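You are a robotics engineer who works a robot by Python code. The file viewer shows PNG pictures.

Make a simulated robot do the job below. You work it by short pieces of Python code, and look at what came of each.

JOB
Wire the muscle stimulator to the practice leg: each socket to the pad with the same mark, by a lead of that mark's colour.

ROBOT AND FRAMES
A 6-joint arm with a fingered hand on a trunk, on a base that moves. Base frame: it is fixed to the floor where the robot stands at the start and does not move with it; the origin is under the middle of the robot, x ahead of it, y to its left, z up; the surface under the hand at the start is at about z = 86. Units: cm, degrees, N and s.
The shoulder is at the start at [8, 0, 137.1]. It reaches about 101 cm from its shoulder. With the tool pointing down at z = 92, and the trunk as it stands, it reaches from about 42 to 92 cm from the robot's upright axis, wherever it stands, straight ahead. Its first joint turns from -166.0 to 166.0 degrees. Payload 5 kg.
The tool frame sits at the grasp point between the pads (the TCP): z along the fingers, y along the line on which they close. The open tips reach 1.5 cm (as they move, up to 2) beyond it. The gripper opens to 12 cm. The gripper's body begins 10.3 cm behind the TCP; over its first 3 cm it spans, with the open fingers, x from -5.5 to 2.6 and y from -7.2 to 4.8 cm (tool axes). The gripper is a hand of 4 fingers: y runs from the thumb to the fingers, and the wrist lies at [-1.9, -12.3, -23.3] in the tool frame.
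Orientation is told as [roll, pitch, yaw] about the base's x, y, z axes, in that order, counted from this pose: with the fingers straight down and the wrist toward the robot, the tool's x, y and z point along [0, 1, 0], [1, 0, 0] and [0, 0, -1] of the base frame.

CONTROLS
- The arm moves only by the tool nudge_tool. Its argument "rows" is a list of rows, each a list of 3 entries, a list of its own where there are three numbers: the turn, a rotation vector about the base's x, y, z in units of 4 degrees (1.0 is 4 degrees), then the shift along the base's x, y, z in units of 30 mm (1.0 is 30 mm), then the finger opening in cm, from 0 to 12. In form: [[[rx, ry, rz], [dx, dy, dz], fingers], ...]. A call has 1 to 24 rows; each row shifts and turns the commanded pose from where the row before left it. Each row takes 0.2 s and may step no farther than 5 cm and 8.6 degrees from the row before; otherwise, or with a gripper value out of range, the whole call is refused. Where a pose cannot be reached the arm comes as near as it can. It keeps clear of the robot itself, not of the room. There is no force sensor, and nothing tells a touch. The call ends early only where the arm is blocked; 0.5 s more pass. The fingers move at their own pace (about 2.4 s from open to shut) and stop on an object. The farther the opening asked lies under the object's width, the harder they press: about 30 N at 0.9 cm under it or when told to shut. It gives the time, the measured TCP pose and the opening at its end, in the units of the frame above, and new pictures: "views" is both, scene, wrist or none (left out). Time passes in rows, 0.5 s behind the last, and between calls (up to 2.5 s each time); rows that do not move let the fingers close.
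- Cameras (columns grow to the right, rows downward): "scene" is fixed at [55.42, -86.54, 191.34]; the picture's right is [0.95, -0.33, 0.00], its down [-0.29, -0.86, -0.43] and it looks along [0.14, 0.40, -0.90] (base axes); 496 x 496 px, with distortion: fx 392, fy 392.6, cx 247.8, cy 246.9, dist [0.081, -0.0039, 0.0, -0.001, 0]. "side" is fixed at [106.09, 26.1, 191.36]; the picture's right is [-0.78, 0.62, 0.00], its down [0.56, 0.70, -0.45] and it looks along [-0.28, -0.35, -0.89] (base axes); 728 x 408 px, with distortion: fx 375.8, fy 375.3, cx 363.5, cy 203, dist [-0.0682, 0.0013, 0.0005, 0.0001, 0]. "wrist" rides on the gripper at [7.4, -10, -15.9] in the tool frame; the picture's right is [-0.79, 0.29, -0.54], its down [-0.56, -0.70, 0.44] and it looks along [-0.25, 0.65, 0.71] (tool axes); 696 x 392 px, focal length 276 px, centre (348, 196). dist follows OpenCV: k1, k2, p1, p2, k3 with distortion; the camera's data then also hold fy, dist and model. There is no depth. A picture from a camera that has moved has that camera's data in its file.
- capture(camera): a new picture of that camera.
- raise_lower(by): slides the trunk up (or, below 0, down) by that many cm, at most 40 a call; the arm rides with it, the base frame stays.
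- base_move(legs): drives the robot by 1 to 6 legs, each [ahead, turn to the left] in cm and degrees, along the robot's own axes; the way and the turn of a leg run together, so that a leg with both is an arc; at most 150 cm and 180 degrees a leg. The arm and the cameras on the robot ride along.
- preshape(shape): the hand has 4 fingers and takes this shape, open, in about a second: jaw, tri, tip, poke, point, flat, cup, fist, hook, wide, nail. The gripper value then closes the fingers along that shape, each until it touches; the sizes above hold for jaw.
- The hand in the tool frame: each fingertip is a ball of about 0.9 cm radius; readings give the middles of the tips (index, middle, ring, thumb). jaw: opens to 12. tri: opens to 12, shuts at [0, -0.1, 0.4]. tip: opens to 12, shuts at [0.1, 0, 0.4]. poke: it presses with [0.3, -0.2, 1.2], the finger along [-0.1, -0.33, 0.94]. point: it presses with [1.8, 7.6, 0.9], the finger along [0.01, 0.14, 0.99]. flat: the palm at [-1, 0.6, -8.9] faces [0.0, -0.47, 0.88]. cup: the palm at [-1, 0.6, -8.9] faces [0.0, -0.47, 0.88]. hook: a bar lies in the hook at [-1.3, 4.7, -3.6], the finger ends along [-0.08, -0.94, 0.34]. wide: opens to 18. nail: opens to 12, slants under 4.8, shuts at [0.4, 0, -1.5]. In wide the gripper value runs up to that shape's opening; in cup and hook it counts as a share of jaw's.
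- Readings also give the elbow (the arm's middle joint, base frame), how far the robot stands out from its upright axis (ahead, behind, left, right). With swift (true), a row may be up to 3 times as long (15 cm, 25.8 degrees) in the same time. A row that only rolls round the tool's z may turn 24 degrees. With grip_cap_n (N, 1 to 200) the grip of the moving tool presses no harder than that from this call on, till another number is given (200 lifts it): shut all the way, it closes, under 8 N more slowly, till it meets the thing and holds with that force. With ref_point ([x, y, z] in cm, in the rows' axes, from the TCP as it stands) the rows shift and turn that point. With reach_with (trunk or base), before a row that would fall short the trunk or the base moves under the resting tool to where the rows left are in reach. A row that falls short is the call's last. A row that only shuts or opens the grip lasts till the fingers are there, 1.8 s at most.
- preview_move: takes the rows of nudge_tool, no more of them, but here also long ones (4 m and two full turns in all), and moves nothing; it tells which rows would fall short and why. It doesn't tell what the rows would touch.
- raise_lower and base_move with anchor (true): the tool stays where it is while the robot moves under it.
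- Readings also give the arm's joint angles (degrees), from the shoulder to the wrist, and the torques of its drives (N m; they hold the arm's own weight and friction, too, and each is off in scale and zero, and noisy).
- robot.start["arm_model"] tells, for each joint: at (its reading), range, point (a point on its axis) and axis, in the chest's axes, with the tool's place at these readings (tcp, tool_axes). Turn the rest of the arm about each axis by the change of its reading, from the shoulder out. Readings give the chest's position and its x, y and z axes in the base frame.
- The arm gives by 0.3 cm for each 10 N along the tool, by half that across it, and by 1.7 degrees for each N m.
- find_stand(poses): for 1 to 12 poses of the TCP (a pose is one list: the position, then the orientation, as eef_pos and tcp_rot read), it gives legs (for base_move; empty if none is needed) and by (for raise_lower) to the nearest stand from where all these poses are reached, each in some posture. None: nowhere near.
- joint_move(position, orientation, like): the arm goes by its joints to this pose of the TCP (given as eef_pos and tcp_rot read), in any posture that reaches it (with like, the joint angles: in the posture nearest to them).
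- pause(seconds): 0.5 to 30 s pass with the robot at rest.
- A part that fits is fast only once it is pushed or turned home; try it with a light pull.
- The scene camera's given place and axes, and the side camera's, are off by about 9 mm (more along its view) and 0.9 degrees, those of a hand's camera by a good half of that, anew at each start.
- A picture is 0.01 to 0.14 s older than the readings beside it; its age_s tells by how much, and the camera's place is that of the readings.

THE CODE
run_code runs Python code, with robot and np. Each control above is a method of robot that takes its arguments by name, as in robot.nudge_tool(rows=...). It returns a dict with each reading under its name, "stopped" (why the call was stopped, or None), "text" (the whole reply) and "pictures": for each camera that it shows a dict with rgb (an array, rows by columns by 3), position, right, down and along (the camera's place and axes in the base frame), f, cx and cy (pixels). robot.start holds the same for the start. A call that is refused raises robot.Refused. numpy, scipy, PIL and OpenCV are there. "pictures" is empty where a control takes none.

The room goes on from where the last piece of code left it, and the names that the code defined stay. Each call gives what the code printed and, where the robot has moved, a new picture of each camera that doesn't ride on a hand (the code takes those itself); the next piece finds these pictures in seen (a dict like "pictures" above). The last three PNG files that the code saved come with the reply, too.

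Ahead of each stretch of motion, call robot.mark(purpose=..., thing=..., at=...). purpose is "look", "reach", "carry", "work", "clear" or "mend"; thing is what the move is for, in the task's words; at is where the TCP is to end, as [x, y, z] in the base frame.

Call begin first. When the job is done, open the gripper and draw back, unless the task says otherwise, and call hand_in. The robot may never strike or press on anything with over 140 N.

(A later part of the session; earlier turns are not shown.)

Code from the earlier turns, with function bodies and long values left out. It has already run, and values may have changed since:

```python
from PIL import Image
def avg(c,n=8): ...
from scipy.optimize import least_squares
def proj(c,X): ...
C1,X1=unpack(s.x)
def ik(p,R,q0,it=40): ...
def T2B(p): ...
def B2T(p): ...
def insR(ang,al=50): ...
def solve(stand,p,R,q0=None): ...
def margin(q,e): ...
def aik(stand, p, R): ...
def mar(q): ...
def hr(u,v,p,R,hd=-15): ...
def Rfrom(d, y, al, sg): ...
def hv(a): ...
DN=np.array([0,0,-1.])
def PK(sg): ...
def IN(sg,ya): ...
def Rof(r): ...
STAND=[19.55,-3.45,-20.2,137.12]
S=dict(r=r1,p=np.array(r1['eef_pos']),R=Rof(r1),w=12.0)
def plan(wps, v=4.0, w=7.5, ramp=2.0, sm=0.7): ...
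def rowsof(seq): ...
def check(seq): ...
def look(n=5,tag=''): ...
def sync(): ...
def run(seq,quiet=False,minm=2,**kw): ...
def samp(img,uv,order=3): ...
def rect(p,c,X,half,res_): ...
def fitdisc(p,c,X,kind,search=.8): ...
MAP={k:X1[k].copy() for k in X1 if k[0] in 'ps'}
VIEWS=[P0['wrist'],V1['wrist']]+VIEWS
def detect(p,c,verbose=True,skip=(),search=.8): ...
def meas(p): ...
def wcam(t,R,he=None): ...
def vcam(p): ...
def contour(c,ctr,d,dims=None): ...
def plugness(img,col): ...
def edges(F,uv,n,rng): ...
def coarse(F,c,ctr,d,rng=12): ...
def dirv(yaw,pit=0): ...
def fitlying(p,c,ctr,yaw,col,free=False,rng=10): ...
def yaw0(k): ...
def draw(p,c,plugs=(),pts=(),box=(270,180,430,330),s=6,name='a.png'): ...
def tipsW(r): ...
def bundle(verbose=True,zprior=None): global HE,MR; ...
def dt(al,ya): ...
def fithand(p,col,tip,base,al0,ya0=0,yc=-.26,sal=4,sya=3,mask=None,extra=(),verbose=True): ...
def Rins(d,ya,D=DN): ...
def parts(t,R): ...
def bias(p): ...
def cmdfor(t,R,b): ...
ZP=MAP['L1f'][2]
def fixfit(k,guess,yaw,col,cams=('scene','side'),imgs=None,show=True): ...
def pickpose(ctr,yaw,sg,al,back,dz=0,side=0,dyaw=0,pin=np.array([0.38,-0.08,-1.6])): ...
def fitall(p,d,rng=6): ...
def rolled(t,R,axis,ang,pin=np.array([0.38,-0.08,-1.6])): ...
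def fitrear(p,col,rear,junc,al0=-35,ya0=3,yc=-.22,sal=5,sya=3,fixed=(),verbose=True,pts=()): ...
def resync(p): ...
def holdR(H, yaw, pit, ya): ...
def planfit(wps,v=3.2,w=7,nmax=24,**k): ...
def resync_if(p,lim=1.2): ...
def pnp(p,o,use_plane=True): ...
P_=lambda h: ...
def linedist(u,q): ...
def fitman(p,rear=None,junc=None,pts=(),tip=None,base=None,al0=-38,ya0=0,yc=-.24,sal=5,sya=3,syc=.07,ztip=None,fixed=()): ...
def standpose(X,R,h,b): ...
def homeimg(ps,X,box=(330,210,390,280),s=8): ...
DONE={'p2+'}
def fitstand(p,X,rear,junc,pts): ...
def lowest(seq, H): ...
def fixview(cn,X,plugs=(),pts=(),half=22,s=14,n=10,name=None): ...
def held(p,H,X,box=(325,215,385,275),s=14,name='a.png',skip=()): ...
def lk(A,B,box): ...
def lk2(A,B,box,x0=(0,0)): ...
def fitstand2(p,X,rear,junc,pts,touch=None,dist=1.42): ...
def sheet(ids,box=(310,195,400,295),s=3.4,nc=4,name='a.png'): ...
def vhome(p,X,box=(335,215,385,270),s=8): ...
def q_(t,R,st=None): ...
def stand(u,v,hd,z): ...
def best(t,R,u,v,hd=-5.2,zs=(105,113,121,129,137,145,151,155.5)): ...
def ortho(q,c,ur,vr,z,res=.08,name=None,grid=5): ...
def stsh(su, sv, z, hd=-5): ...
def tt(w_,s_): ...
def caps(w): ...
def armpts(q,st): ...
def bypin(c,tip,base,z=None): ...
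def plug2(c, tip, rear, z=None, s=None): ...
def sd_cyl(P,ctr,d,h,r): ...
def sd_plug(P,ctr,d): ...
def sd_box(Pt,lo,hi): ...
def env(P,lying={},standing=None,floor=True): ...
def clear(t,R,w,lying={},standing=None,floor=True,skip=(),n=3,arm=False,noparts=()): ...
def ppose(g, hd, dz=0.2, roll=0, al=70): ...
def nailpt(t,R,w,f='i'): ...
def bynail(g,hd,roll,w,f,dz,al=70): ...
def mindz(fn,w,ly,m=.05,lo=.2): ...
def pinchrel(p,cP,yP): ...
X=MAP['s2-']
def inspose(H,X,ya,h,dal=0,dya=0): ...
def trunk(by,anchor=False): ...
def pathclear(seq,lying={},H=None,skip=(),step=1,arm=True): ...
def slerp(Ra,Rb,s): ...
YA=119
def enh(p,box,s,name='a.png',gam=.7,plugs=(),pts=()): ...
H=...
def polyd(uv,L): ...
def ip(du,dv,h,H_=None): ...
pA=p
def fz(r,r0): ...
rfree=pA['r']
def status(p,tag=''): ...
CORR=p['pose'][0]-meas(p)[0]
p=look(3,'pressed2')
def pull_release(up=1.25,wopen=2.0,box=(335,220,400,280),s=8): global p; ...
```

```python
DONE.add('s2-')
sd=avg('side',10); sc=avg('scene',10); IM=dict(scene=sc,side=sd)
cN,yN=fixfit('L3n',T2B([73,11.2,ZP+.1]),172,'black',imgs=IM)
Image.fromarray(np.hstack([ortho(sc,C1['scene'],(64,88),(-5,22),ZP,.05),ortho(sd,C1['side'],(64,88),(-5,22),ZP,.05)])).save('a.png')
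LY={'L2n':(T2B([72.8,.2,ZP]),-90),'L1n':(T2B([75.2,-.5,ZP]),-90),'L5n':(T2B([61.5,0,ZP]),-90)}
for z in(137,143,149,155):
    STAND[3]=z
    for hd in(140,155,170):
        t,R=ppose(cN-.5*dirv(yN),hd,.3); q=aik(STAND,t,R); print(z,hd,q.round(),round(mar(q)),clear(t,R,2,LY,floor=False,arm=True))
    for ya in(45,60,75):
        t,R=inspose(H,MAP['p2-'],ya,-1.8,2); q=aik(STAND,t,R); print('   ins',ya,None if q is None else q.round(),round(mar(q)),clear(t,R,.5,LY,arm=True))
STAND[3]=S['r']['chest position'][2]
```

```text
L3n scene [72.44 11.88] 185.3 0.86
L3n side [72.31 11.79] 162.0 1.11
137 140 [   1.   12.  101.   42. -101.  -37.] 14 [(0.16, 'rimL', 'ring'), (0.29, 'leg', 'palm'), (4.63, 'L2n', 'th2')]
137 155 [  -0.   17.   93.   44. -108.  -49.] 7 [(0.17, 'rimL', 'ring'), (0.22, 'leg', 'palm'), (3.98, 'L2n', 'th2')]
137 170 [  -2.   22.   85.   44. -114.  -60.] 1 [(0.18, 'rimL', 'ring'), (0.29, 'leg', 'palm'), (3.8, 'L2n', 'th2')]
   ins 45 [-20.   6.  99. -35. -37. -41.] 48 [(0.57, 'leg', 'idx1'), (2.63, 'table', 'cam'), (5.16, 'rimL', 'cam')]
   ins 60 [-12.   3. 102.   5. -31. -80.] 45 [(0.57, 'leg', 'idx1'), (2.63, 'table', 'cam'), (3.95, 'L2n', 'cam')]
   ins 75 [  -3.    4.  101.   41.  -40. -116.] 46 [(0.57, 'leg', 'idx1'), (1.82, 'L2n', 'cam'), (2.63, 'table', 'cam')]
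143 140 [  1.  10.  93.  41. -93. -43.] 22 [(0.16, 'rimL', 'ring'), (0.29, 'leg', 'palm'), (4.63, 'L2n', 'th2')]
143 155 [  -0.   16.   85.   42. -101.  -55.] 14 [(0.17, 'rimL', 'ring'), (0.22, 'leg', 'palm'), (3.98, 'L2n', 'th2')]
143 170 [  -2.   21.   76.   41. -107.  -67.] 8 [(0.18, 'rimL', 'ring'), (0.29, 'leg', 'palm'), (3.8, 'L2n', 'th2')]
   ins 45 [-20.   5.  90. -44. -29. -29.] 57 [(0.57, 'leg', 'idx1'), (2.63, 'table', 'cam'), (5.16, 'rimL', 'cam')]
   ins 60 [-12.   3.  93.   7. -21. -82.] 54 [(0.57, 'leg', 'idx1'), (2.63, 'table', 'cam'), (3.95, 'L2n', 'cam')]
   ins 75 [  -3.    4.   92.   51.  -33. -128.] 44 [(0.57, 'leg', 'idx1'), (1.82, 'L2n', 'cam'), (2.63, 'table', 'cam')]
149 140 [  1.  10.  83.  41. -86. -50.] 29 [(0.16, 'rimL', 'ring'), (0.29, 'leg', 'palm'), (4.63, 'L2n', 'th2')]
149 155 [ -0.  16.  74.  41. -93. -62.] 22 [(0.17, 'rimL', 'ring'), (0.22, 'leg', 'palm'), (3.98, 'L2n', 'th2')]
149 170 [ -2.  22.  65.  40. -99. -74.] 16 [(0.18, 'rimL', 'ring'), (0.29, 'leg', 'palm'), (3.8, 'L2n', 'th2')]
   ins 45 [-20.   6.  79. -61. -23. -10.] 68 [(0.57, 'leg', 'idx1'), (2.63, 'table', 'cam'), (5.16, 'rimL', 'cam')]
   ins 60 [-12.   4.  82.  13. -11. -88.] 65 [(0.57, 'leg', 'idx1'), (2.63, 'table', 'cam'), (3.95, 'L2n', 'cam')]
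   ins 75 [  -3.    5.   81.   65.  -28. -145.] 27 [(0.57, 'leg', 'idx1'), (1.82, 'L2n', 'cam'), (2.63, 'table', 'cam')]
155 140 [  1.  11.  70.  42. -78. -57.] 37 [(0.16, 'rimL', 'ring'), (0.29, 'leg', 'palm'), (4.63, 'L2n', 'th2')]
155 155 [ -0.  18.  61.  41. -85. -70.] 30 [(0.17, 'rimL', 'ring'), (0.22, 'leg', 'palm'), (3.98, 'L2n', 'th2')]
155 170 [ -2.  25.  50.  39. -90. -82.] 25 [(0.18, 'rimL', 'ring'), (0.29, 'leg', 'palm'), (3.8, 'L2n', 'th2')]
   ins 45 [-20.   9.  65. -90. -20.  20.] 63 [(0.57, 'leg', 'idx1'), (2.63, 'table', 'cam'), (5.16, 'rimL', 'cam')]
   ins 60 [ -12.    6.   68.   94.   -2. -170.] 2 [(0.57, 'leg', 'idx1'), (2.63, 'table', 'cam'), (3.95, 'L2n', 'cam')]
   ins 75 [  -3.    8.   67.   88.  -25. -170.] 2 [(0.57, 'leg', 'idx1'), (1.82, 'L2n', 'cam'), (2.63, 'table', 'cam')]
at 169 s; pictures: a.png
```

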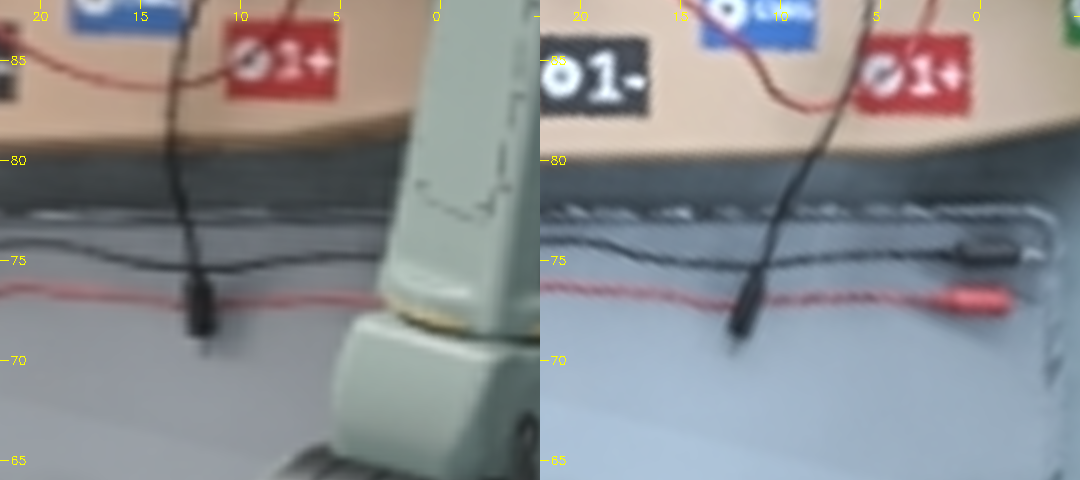

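```python
def pose3(ctr,d,al,back,off=.22,yhd=None,roll=0):
    # grip a pitched plug: pinch 'back' behind the centre and 'off' on the palm side of the axis
    hd=np.degrees(np.arctan2(*B2T(d)[[1,0]])) if yhd is None else yhd
    dd=dirv(hd,np.degrees(np.arcsin(d[2]))); R=Rfrom(dd,hv(hd-90),al,1); n=np.cross(R[:,1],dd); n*=np.sign(n[2])
    t=ctr-back*d+off*n-R@np.array([.38,-.08,-1.6]); return rolled(t,R,-dd,roll)
p0=S['p'].copy(); R=S['R']; f_=hv(YA-90)
seq=plan([(p0+[0,0,2.4]-.2*f_,R,2.2,.5),(p0+[0,0,5.5]-1.8*f_,R,2.2)],v=2.5,ramp=1); print(pathclear(seq,skip=('s2-',)))
r=run(seq); pV=look(3,'above s2-')
r=trunk(20)
cN3=cN+[0,0,.45]; th,Rh=pose3(cN3,dirv(168,-18),70,.55); th=th+[0,0,5]
robot.mark(purpose='reach',thing='black lead, second plug',at=[float(x) for x in th-[0,0,5]])
seq=planfit([(T2B([88,8,112]),slerp(S['R'],Rh,.5),2.3),(th+[0,0,5]+T2B([1,0,0]),slerp(S['R'],Rh,.95),2.3),(th,Rh,2.3,.6)],v=3.5,w=7,ramp=2.5); print(check(seq),pathclear(seq,LY))
print(robot.preview_move(rows=rowsof(seq))['text'][:200])
r=run(seq)
p=look(6,'hov L3n'); enh(p,(270,190,430,330),6,gam=.8,plugs=[(cN3,dirv(168,-18))]);
t0,R0=meas(pV); pV['pose']=(t0+CORR,R0); draw(pV,vcam(pV),[(MAP[k]+[0,0,1.37],DN) for k in DONE],[],(200,150,360,290),5,'b.png');
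```

```text
((1.0, 's2+', 'idx1'), 0)
t 170.9 tab [105.47   3.94  98.61] err [-0.06 -0.02 -0.08] [-0.13  0.36 -0.19] w 2.22 tips [0.45, 2.13, -1.38] [0.28, -2.08, -1.68] trunk 123.45
t 173.9 trunk 143.14 tab [105.52   4.03 118.37] err [-0.01  0.07 -0.32] w 2.22 None
(17, 'margin', np.float64(5.9), 'min|q6|', 90, 'maxstep', 10) ((4.6, 'leg', 'ring'), 16)
every row is in reach
fingertips at the last pose, as now bent (base frame): [[74.2, -5.5, 93.1], [74.6, -8.5, 97.1], [76.3, -9.9, 97.9], [72.4, -9.3, 93.3]]
t 177.6 tab [73.15 11.7  91.5 ] err [-0.   -0.05 -0.12] [ 0.1  -0.02  0.1 ] w 2.22 tips [0.45, 2.13, -1.38] [0.28, -2.08, -1.68] trunk 143.15
at 178 s; pictures: scene, side, a.png, b.png
```

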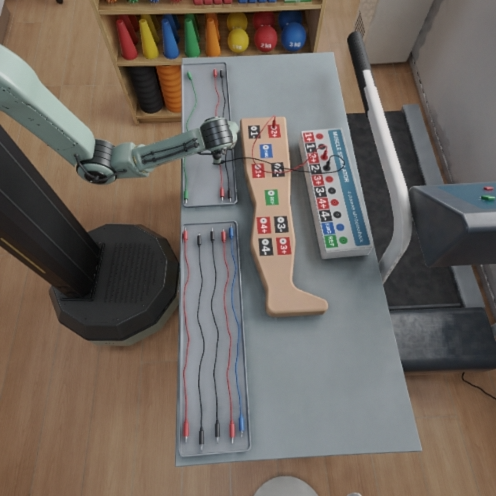

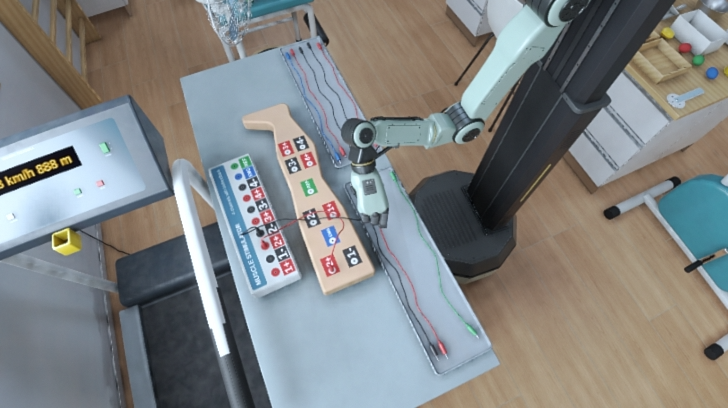

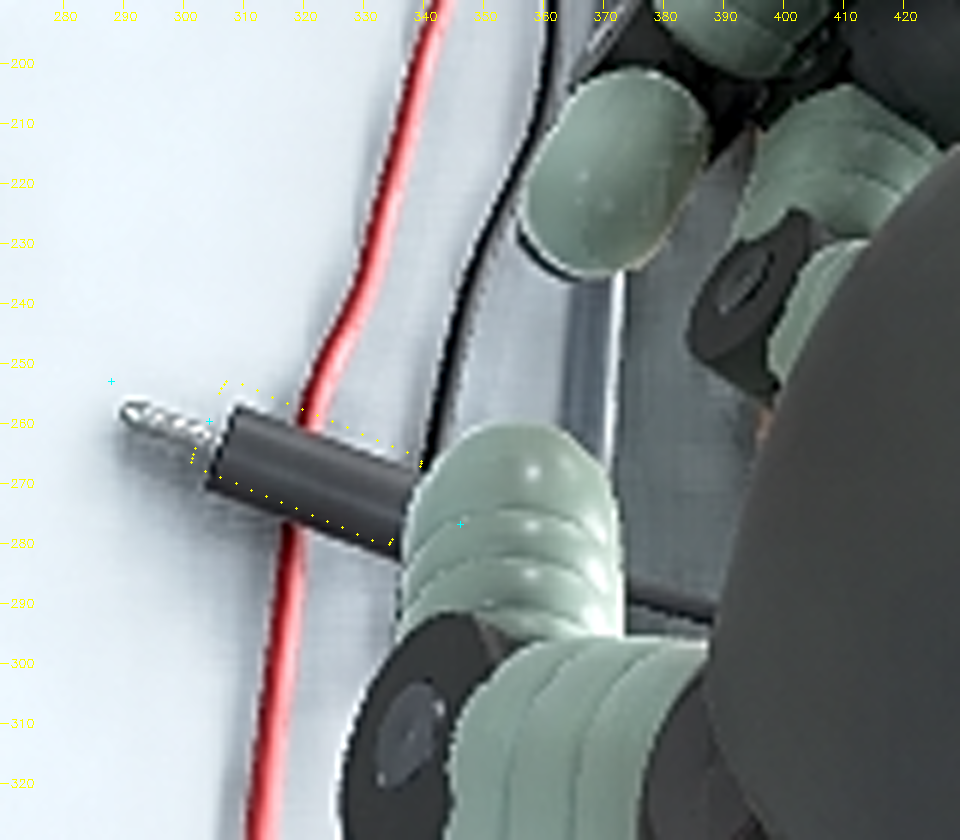

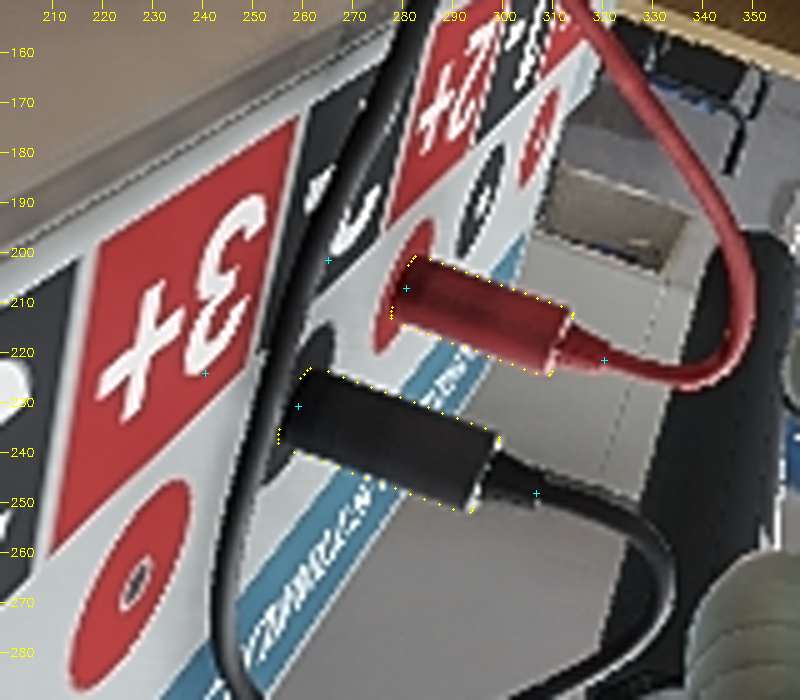

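```python
def fit3(p,c0_,hd0,pit0,spit=3,tip=None,base=None,rear=None,junc=None,pts=(),ztip=None,zc=None,fixed=()):
    c=vcam(p)
    def rs(x):
        d=dirv(x[3],x[4]); u=contour(c,x[:3],d)[0]; r=[[linedist(u,q)/.3 for q in pts],[(x[4]-pit0)/spit,(x[3]-hd0)/30]]
        for q,s_,sg in((rear,-1.37,.4),(junc,-2.15,.5),(tip,2.75,.4),(base,1.37,.6)):
            if q is not None: r.append((proj(c,x[:3]+d*s_)[0]-q)/sg)
        r+=[(proj(C1[cn],x[:3]+d*s_)[0]-np.array(q))/sg for cn,q,s_,sg in fixed]
        if ztip: r.append([((x[:3]+d*2.6)[2]-ztip[0])/ztip[1]])
        if zc: r.append([(x[2]-zc[0])/zc[1]])
        return np.concatenate(r)
    s=least_squares(rs,np.r_[c0_,hd0,pit0],loss='soft_l1'); x=s.x
    print('plug',B2T(x[:3]),x[3:],'sd',np.sqrt(np.diag(np.linalg.inv(s.jac.T@s.jac))),'worst %.1f'%np.abs(s.fun).max()); return x[:3],dirv(x[3],x[4])
for pit in(-17,-10):
    cN3,dN=fit3(p,cN3,168,pit,3,tip=(289.3,257.7),base=(306.2,263),pts=[(310,257.3),(337,267.0),(305,271.3),(334,282.5)],ztip=(86.93,.1))
cN3,dN=fit3(p,cN3,168,-15,6,tip=(289.3,257.7),base=(306.2,263),pts=[(310,257.3),(337,267.0),(305,271.3),(334,282.5)],ztip=(86.93,.1))
enh(p,(280,240,350,295),12,gam=.7,plugs=[(cN3,dN)]);
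```

```text
plug [72.66 11.71 87.65] [170.91 -16.54] sd [0.07 0.05 0.16 1.44 2.88] worst 1.4
plug [72.73 11.82 87.39] [173.7  -10.31] sd [0.06 0.06 0.16 1.38 2.87] worst 1.2
plug [72.69 11.75 87.56] [171.92 -14.31] sd [0.1  0.08 0.23 2.32 5.  ] worst 1.4
at 178 s; pictures: a.png
```

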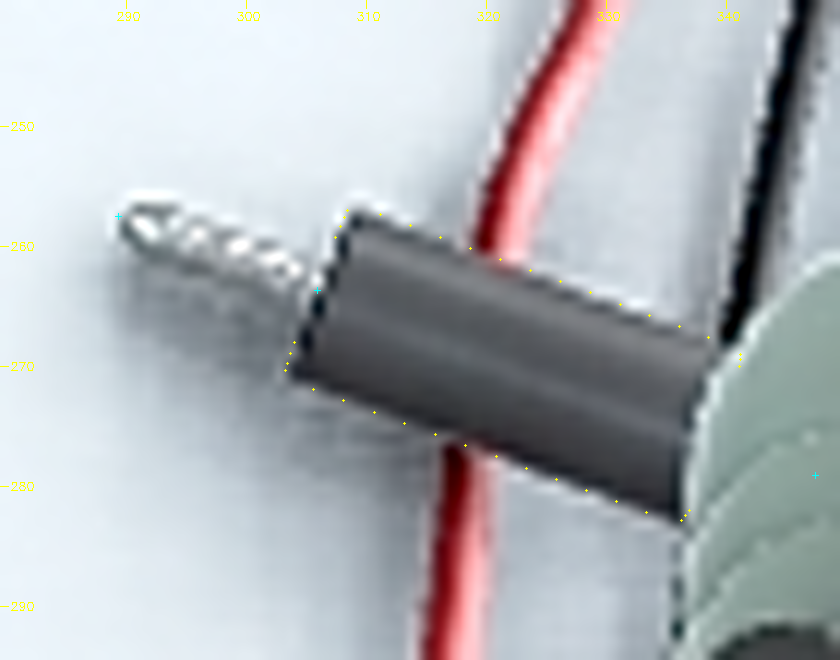

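```python
cN3=T2B([72.66,11.71,87.65]); dN=dirv(171,-16.5); b=bias(p)
t,R=pose3(cN3,dN,69,.65,.2); print(aik(STAND,t,R),clear(t,R,2,LY,arm=True)); tc,Rc=cmdfor(t,R,(b[0]*[1,1,.5],b[1]))
seq=plan([(tc+[0,0,1.3],Rc,2.),(tc,Rc,2.,.45)],v=2,ramp=1.2); r=run(seq); print(tipsW(r))
p=look(3,'down L3n'); a=enh(p,(300,205,400,285),5.5,None,gam=.8,plugs=[(cN3,dN)])
uvp=proj(vcam(p),cN3+dN*2.0)[0]; print(uvp, samp(p['f32'].mean(2),uvp[None],1))
Image.fromarray(a).save('a.png')
```

```text
[  -2.68   14.18   90.46   38.1  -101.29  -73.15] [(0.21, 'table', 'idx1'), (1.71, 'rimL', 'ring'), (1.93, 'leg', 'ring')]
t 178.9 tab [73.56 11.75 86.27] err [-0.02  0.07 -0.17] [-0.12 -0.18  0.05] w 2.07 tips [0.42, 1.91, -1.6] [0.28, -2.04, -1.71] trunk 143.15
[[73.56 13.69 87.89]
 [73.09  9.76 88.  ]]
[322.32 232.73] [110.46]
at 179 s; pictures: scene, side, a.png
```

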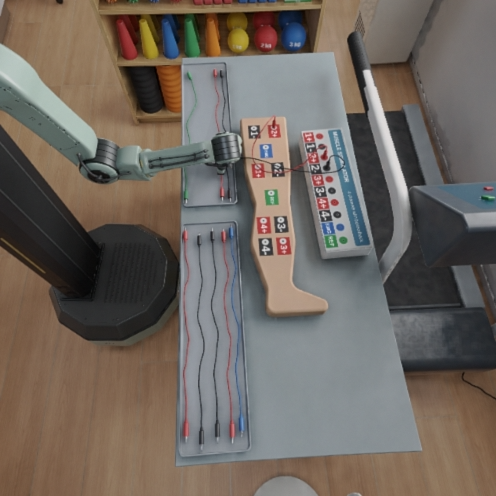

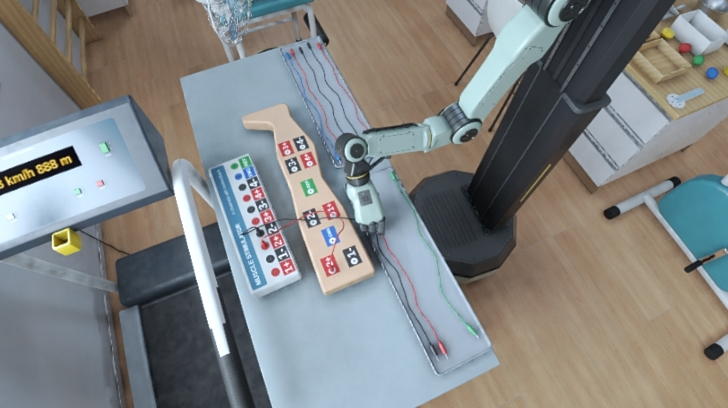

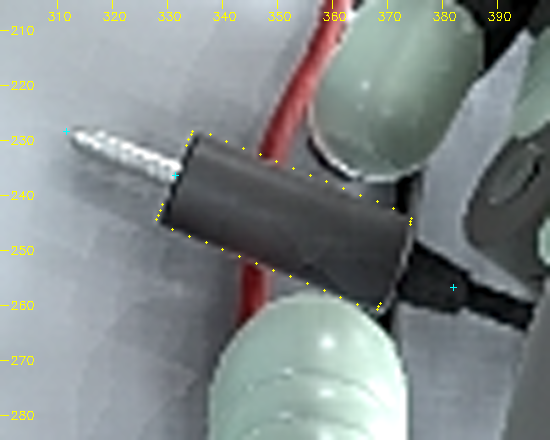

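```python
def close_lift(Xk,name,dzs=(.3,.9,2.,3.5),cap=9,cap2=14,box=(300,215,400,285),dxy=(0,0,0)):
    global p,X
    p0=S['p'].copy(); R=S['R']
    r=run([(p0,R,0.),(p0,R,0.)],grip_cap_n=cap); print(tipsW(r)[:,2])
    if r['width']>.3:
        X=MAP[Xk]; robot.mark(purpose='carry',thing=name,at=[float(x) for x in X+[0,0,4]])
        r=run([(p0+[0,0,z]+T2B(dxy)*z/dzs[-1],R,0.) for z in dzs],grip_cap_n=cap2)
    p=look(4,'lift '+Xk); enh(p,box,9,gam=.8)
close_lift('p2-','black lead plug to pad 2-')
```

```text
t 180.4 tab [73.57 11.75 86.29] err [-0.01  0.07 -0.15] [-0.12 -0.18  0.05] w 0.79 tips [0.54, 1.16, -1.54] [0.29, -1.55, -1.77] trunk 143.15
[87.86 88.08]
t 181.6 tab [73.38 11.55 90.03] err [-0.2  -0.13  0.09] [-0.13 -0.27  0.05] w 0.43 tips [0.4, 1.03, -1.46] [0.19, -1.33, -1.68] trunk 143.15
at 182 s; pictures: scene, side, a.png
```

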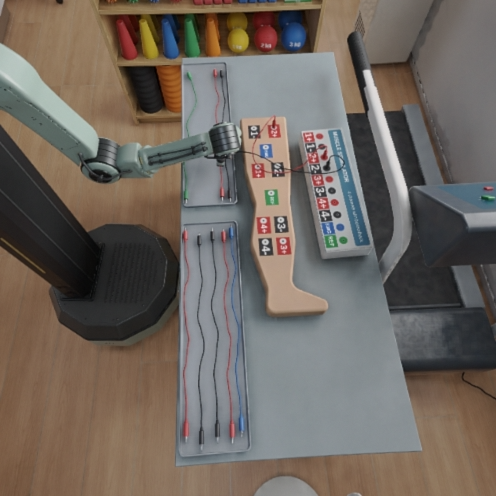

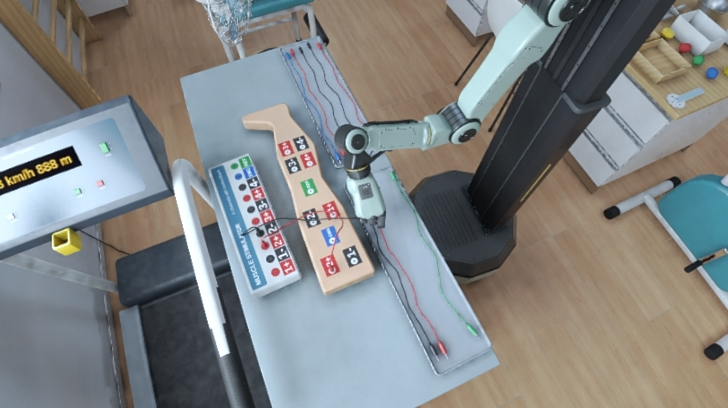

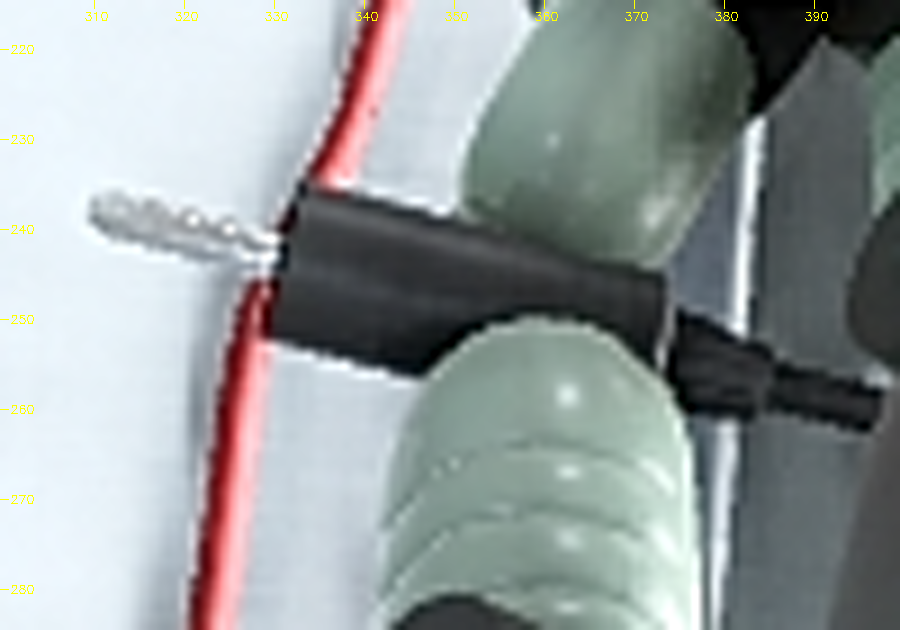

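```python
H=fitman(p,tip=(309.3,237.5),base=(330.5,243.2),junc=(384.6,257.2),pts=[(334,235.0),(349,238.7),(331,252.2),(345,256.3)],al0=71,ya0=-4,sal=3,sya=5,yc=-.22,syc=.06)
YA=55; DAL=2; DYA=0
t,R=inspose(H,X,YA,2.0,DAL,DYA)
seq=planfit([(S['p']+T2B([2,0,6]),slerp(S['R'],R,.15),0.),(t+T2B([-4,0,4.5]),slerp(S['R'],R,.75),0.),(t,R,0.,.7)],v=2.6,w=6.5,ramp=2.5); print(check(seq),pathclear(seq,LY))
print(min((a+b_@H['tip'])[2] for a,b_,w in seq[4:]))
r=run(seq)
def hover(tag,box=(260,190,400,290),s=7,keys=None):
    global p,CORR,rfree,pA
    p=look(2); p=look(8,tag); o={k:v for k,v in detect(p,vcam(p)).items() if k not in DONE and (keys is None or k in keys)}
    if o: pnp(p,o)
    else: p['pose']=meas(p)
    t0,R0=p['pose']; CORR=t0-meas(p)[0]; rfree=p['r']; pA=p; print('tip-hole',B2T(t0+R0@H['tip']-X),'bias',B2T(bias(p)[0]))
    enh(p,box,s,plugs=[(t0+R0@H['c'],R0@H['d'])],pts=[X])
hover('hov p2-')
draw(p,vcam(p),[],list(MAP.values()),(100,40,420,390),2.4,'b.png');
```

```text
in hand [ 0.86 -0.32 -1.15 66.34 -6.37] sd [0.05 0.08 0.13 5.31 3.08] tip [ 3.36 -0.63 -0.06] worst 3.1 pinch behind centre 0.58 off axis 0.16
(16, 'margin', np.float64(9.4), 'min|q6|', 29, 'maxstep', 8) ((4.13, 'leg', 'ring'), 0)
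93.10820363723882
t 185.1 tab [92.31  6.01 96.05] err [ 0.04  0.05 -0.11] [ 0.13 -0.04 -0.1 ] w 0.42 tips [0.4, 1.03, -1.46] [0.19, -1.33, -1.68] trunk 143.15
   p1+ [247.36 234.77] [-0.   -0.05] r 0.96 n 48 rms 0.006 con 122
   p2- [279.86 231.87] [-0.14 -0.05] r 0.95 n 48 rms 0.011 con 156
   pEMG [302.64 102.47] [-0.06 -0.08] r 0.96 n 48 rms 0.010 con 141
pnp ['p1+', 'p2-', 'pEMG'] [-0.02  0.05  0.02] res 0.9
tip-hole [-0.04  0.09  1.95] bias [-0.05  0.09 -0.05]
at 185 s; pictures: scene, side, a.png, b.png
```

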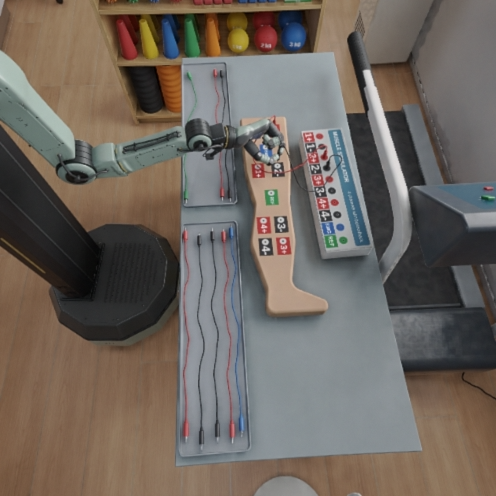

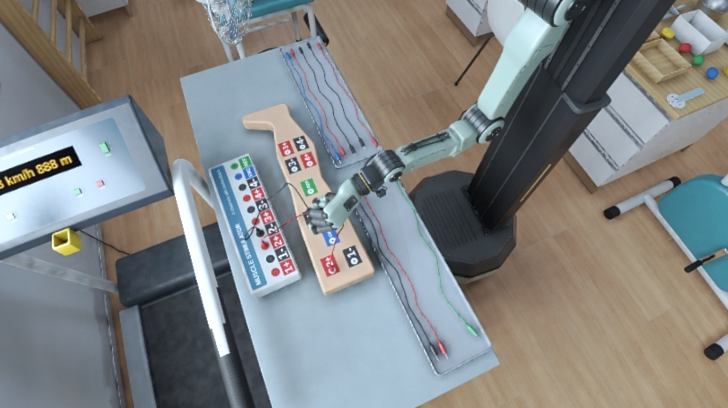

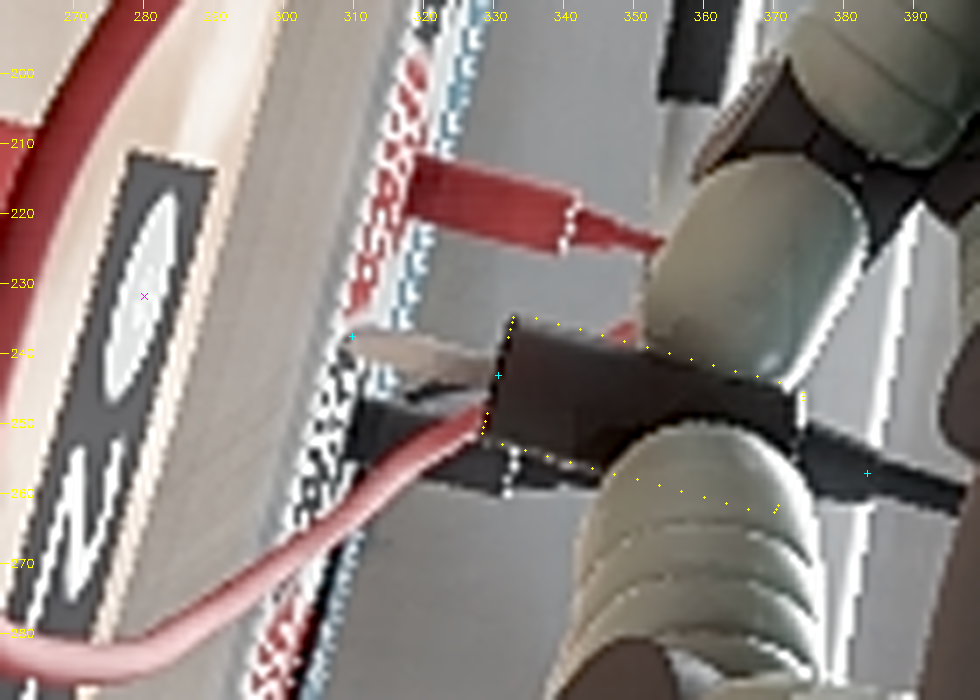

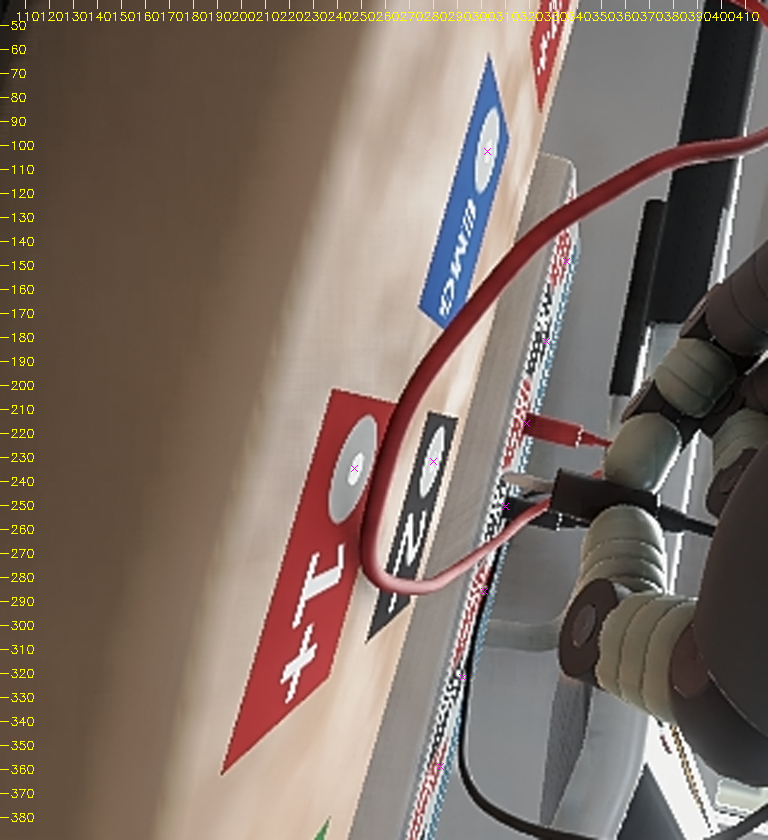

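```python
t0,R0=p['pose']
def both(X,plugs,pts,half=13,s=20,n=16,name='b.png'):
    Image.fromarray(np.hstack([fixview(cn,X,plugs,pts,half=half,s=s,n=n) for cn in('side','scene')])).save(name)
both(X+[0,0,3],[(t0+R0@H['c'],R0@H['d'])],[X,MAP['p1+'],MAP['pREF']])
for a0,s_ in((69,1),(73,1),(65,1)): H2=fitman(p,tip=(309.5,237.7),base=(330.5,243.2),junc=(384.3,257.2),pts=[(334,235.0),(349,238.7),(331,252.2),(345,256.3),(371,244.4)],al0=a0,ya0=-6,sal=s_,sya=8,yc=-.2,syc=.05)
enh(VIEWS[-3],(322,228,345,260),22,gam=.6);
```

```text
in hand [ 0.83 -0.3  -1.11 68.53 -7.65] sd [0.04 0.05 0.09 1.15 0.79] tip [ 3.37 -0.67 -0.11] worst 3.2 pinch behind centre 0.56 off axis 0.22
in hand [ 0.85 -0.32 -1.14 72.   -9.57] sd [0.04 0.06 0.09 1.64 1.  ] tip [ 3.42 -0.78 -0.3 ] worst 4.5 pinch behind centre 0.55 off axis 0.22
in hand [ 0.83 -0.28 -1.08 64.89 -5.55] sd [0.04 0.05 0.09 1.   0.74] tip [ 3.31 -0.55  0.09] worst 2.6 pinch behind centre 0.58 off axis 0.22
at 185 s; pictures: b.png, a.png
```

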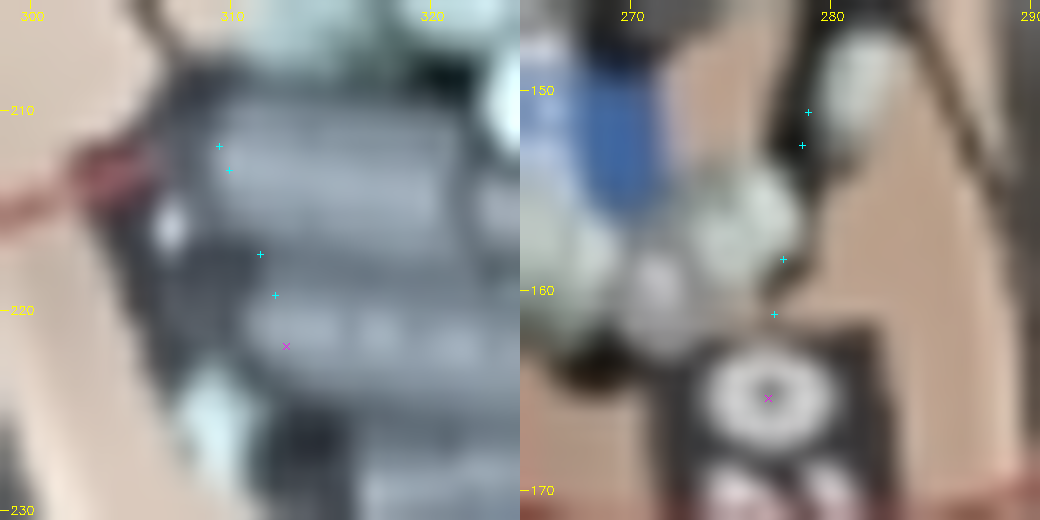

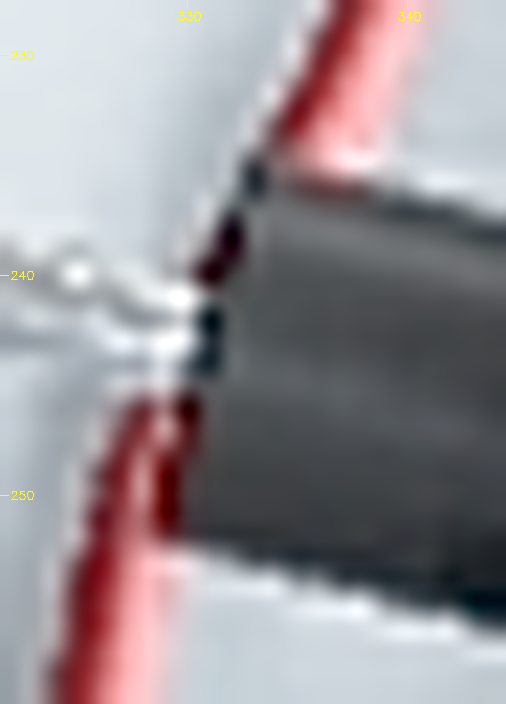

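```python
H=fitman(p,tip=(309.5,237.7),base=(330.5,243.2),junc=(383.8,257.2),pts=[(334,235.0),(349,238.7),(331,252.2),(345,256.3),(371,244.4)],al0=68.3,ya0=-6,sal=1,sya=8,yc=-.2,syc=.05)
b=bias(p); DAL=0; DYA=1
def enter(name,hs=(1.2,.5,.1,-.15,-.4),box=(300,215,400,285)):
    global p
    robot.mark(purpose='work',thing=name,at=[float(x) for x in inspose(H,X,YA,-1.38,DAL,DYA)[0]])
    seq=[ip(0,0,h) for h in hs]; print(check(seq),clear(*inspose(H,X,YA,-1.9,DAL,DYA),.5,LY,arm=True)); r=run(seq)
    p=look(3,'entered'); t0,R0=status(p); print('rear',lk2(pA['f32'],p['f32'],(377,252,390,264)))
    enh(p,box,8,gam=.6,plugs=[(t0+R0@H['c'],R0@H['d'])],pts=[X])
enter('black lead plug into pad 2-')
```

```text
in hand [ 0.83 -0.29 -1.1  67.92 -7.3 ] sd [0.04 0.05 0.08 1.09 0.77] tip [ 3.36 -0.64 -0.07] worst 2.5 pinch behind centre 0.57 off axis 0.23
(5, 'margin', np.float64(50.2), 'min|q6|', 21, 'maxstep', 1) [(0.45, 'leg', 'th1'), (2.07, 'table', 'cam'), (5.02, 'L2n', 'cam')]
t 186.5 tab [92.17  6.03 94.02] err [-0.02  0.05  0.13] [-0.05 -0.13  0.32] w 0.35 tips [0.4, 1.03, -1.46] [0.19, -1.33, -1.68] trunk 143.13
 tip-hole [ 0.    0.01 -0.18] F [-0.  -0.1  1.8] w 0.35 slip [ 0.89 -0.1 ]
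rear [ 0.05 -0.01]
at 187 s; pictures: scene, side, a.png
```

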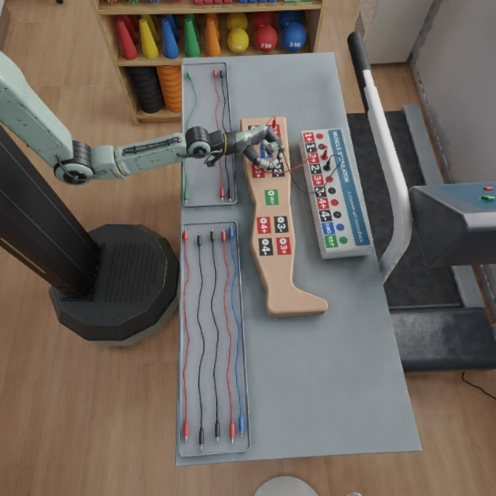

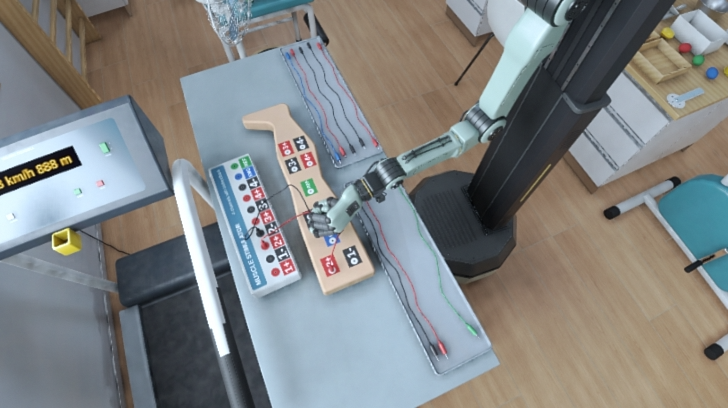

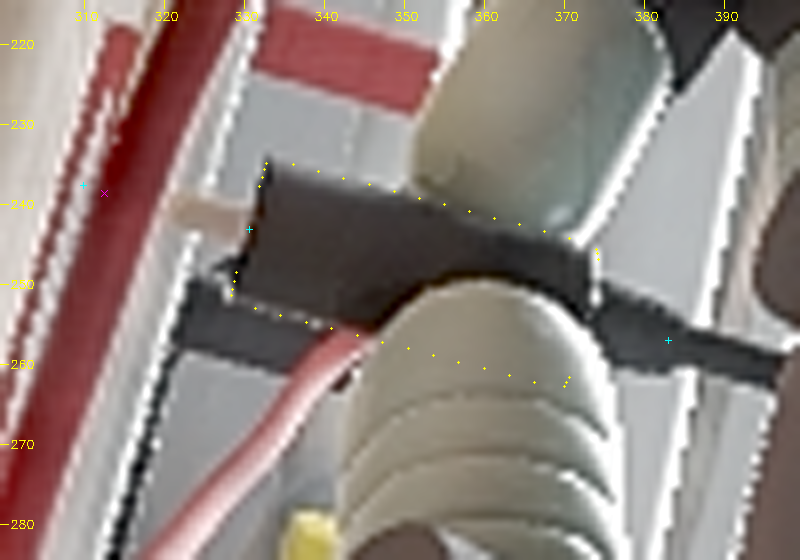

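```python
r=run([ip(0,0,h) for h in(-.6,-.85)])
p=look(3,'entered2'); t0,R0=status(p); print('rear',lk2(pA['f32'],p['f32'],(377,252,390,264)))
enh(p,(300,215,400,285),8,gam=.6,plugs=[(t0+R0@H['c'],R0@H['d'])],pts=[X]);
```

```text
t 187.2 tab [92.17  6.14 93.58] err [-0.01  0.17  0.14] [ 0.   -0.05  0.23] w 0.35 tips [0.4, 1.03, -1.46] [0.19, -1.33, -1.68] trunk 143.13
 tip-hole [-0.04  0.13 -0.66] F [-1.4  0.4  3.2] w 0.35 slip [ 0.82 -0.03]
rear [-0.71 -0.71]
at 187 s; pictures: scene, side, a.png
```

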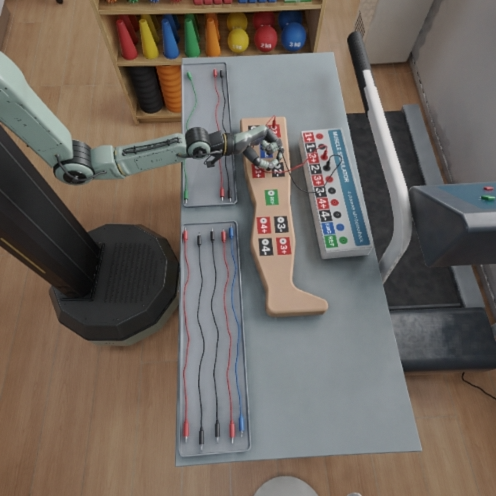

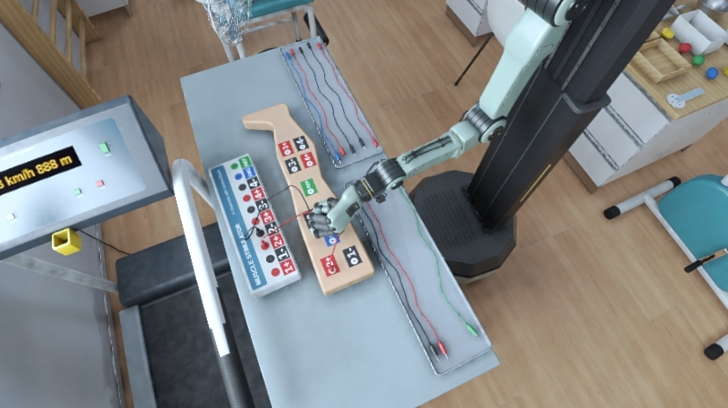

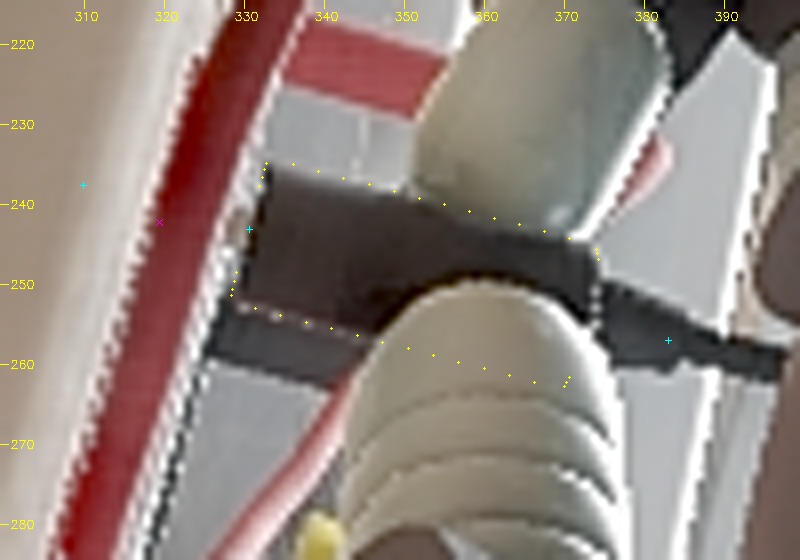

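```python
def press(hs=(-1.05,-1.4,-1.8,-2.15,-2.45),cap=25,du=0,dv=0):
    global p
    r=run([ip(du,dv,h) for h in hs],grip_cap_n=cap)
    p=look(3,'pressed'); t0,R0=status(p)
    enh(p,(320,215,400,285),10,gam=.55,plugs=[(X+[0,0,1.37],DN)],pts=[X+[0,0,2.74]])
press(dv=-.08)
```

```text
t 188.6 tab [92.03  6.04 92.55] err [-0.15  0.14  0.71] [ 0.24 -0.58  0.4 ] w 0.34 tips [0.4, 1.03, -1.46] [-0.01, -1.31, -1.74] trunk 143.16
 tip-hole [-0.07  0.04 -1.66] F [-4.  -0.3 13.1] w 0.34 slip [-147.24  -16.86]
at 189 s; pictures: scene, side, a.png
```

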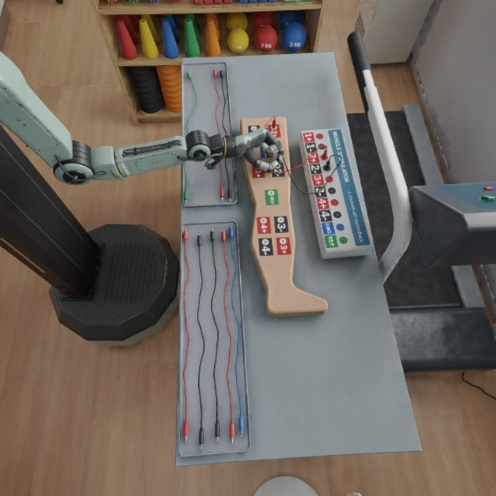

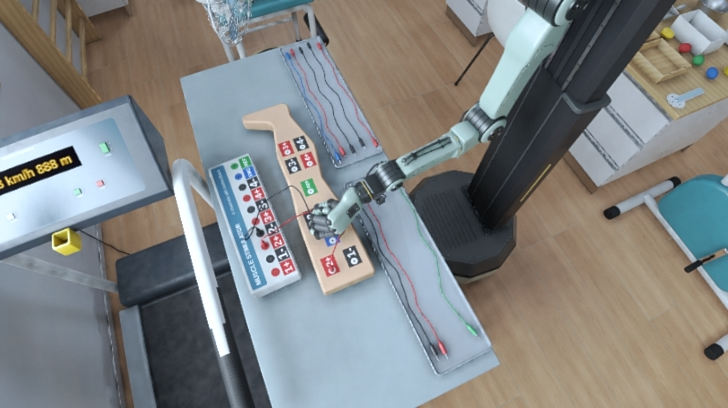

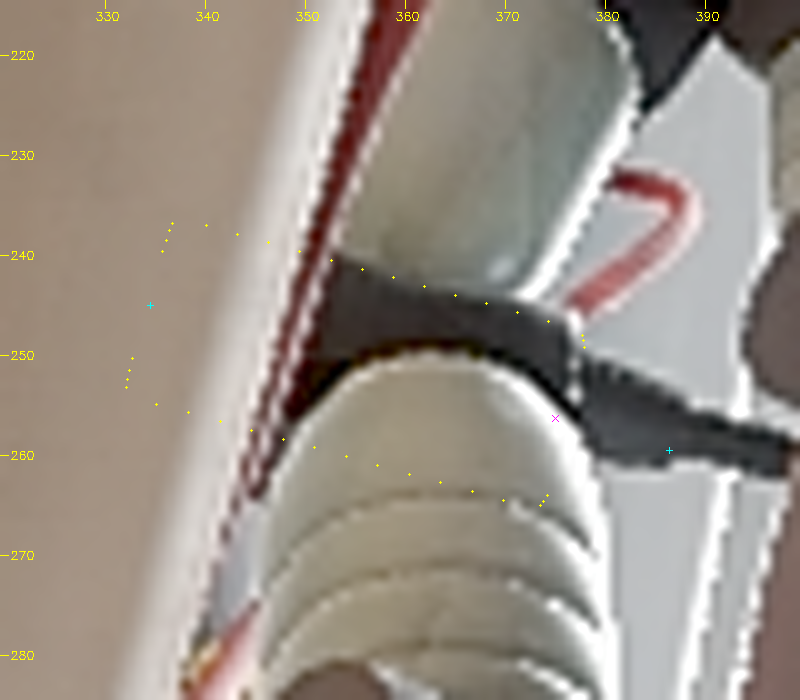

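```python
pull_release(up=1.1)
sd=avg('side',8); sc=avg('scene',8); IM=dict(scene=sc,side=sd)
def top(name='b.png',ur=(76,116),vr=(-35,30),z=91.5,res=.1,n=6):
    global IM
    IM=dict(scene=avg('scene',n),side=avg('side',n)); Image.fromarray(np.hstack([ortho(IM['scene'],C1['scene'],ur,vr,z,res),ortho(IM['side'],C1['side'],ur,vr,z,res)])).save(name)
top()
for z in(125,121,117):
  STAND[3]=z
  for ya in(110,116,121):
    t,R=inspose(dict(al=71,ya=-2,d=dt(71,-2),tip=np.array([3.35,-.4,0])),MAP['s3+'],ya,-1.9,2); q=aik(STAND,t,R); print(z,ya,None if q is None else q.round(),round(mar(q)),clear(t,R,.5,arm=True,n=4))
STAND[3]=S['r']['chest position'][2]
```

```text
t 189.3 tab [92.16  6.04 92.82] err [-0.03  0.14 -0.12] [ 0.09 -0.11  0.33] w 0.26 tips [0.4, 1.03, -1.46] [0.21, -1.25, -1.78] trunk 143.09
pull F [-0.1  1.7 -1.1] rise 0.27
t 190.2 tab [92.09  5.92 92.66] err [-0.1   0.02  0.02] [ 0.03 -0.19  0.32] w 0.78 tips [0.53, 1.3, -1.4] [0.18, -1.53, -1.7] trunk 143.12
125 110 [  12.   48.   53.   72.  -80. -151.] 21 [(-1.06, 'leg', 'cam'), (0.48, 'stim', 'idx1'), (0.72, 's2-', 'idx1'), (3.33, 'table', 'cam')]
125 116 [  12.   53.   41.   74.  -85. -159.] 13 [(0.25, 'leg', 'cam'), (0.48, 'stim', 'idx1'), (1.07, 's2-', 'idx1'), (3.33, 'table', 'cam')]
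125 121 [  13.   61.   26.   75.  -88. -168.] 4 [(0.48, 'stim', 'idx1'), (1.34, 's2-', 'idx1'), (1.8, 'leg', 'cam'), (3.33, 'table', 'cam')]
121 110 [  12.   49.   58.   71.  -82. -146.] 26 [(-1.06, 'leg', 'cam'), (0.48, 'stim', 'idx1'), (0.72, 's2-', 'idx1'), (2.67, 'rimR', 'arm')]
121 116 [  12.   54.   48.   74.  -86. -153.] 19 [(0.25, 'leg', 'cam'), (0.48, 'stim', 'idx1'), (1.07, 's2-', 'idx1'), (3.33, 'table', 'cam')]
121 121 [  13.   59.   36.   75.  -90. -160.] 12 [(0.48, 'stim', 'idx1'), (1.34, 's2-', 'idx1'), (1.8, 'leg', 'cam'), (3.33, 'table', 'cam')]
117 110 [  12.   50.   61.   71.  -83. -141.] 31 [(-1.06, 'leg', 'cam'), (-0.39, 'rimR', 'arm'), (0.28, 'table', 'arm'), (0.48, 'stim', 'idx1')]
117 116 [  12.   55.   52.   73.  -88. -147.] 25 [(0.25, 'leg', 'cam'), (0.48, 'stim', 'idx1'), (1.07, 's2-', 'idx1'), (2.21, 'rimR', 'arm')]
117 121 [  13.   60.   42.   75.  -91. -154.] 18 [(0.48, 'stim', 'idx1'), (1.34, 's2-', 'idx1'), (1.8, 'leg', 'cam'), (3.33, 'table', 'cam')]
at 190 s; pictures: scene, side, a.png, b.png
```

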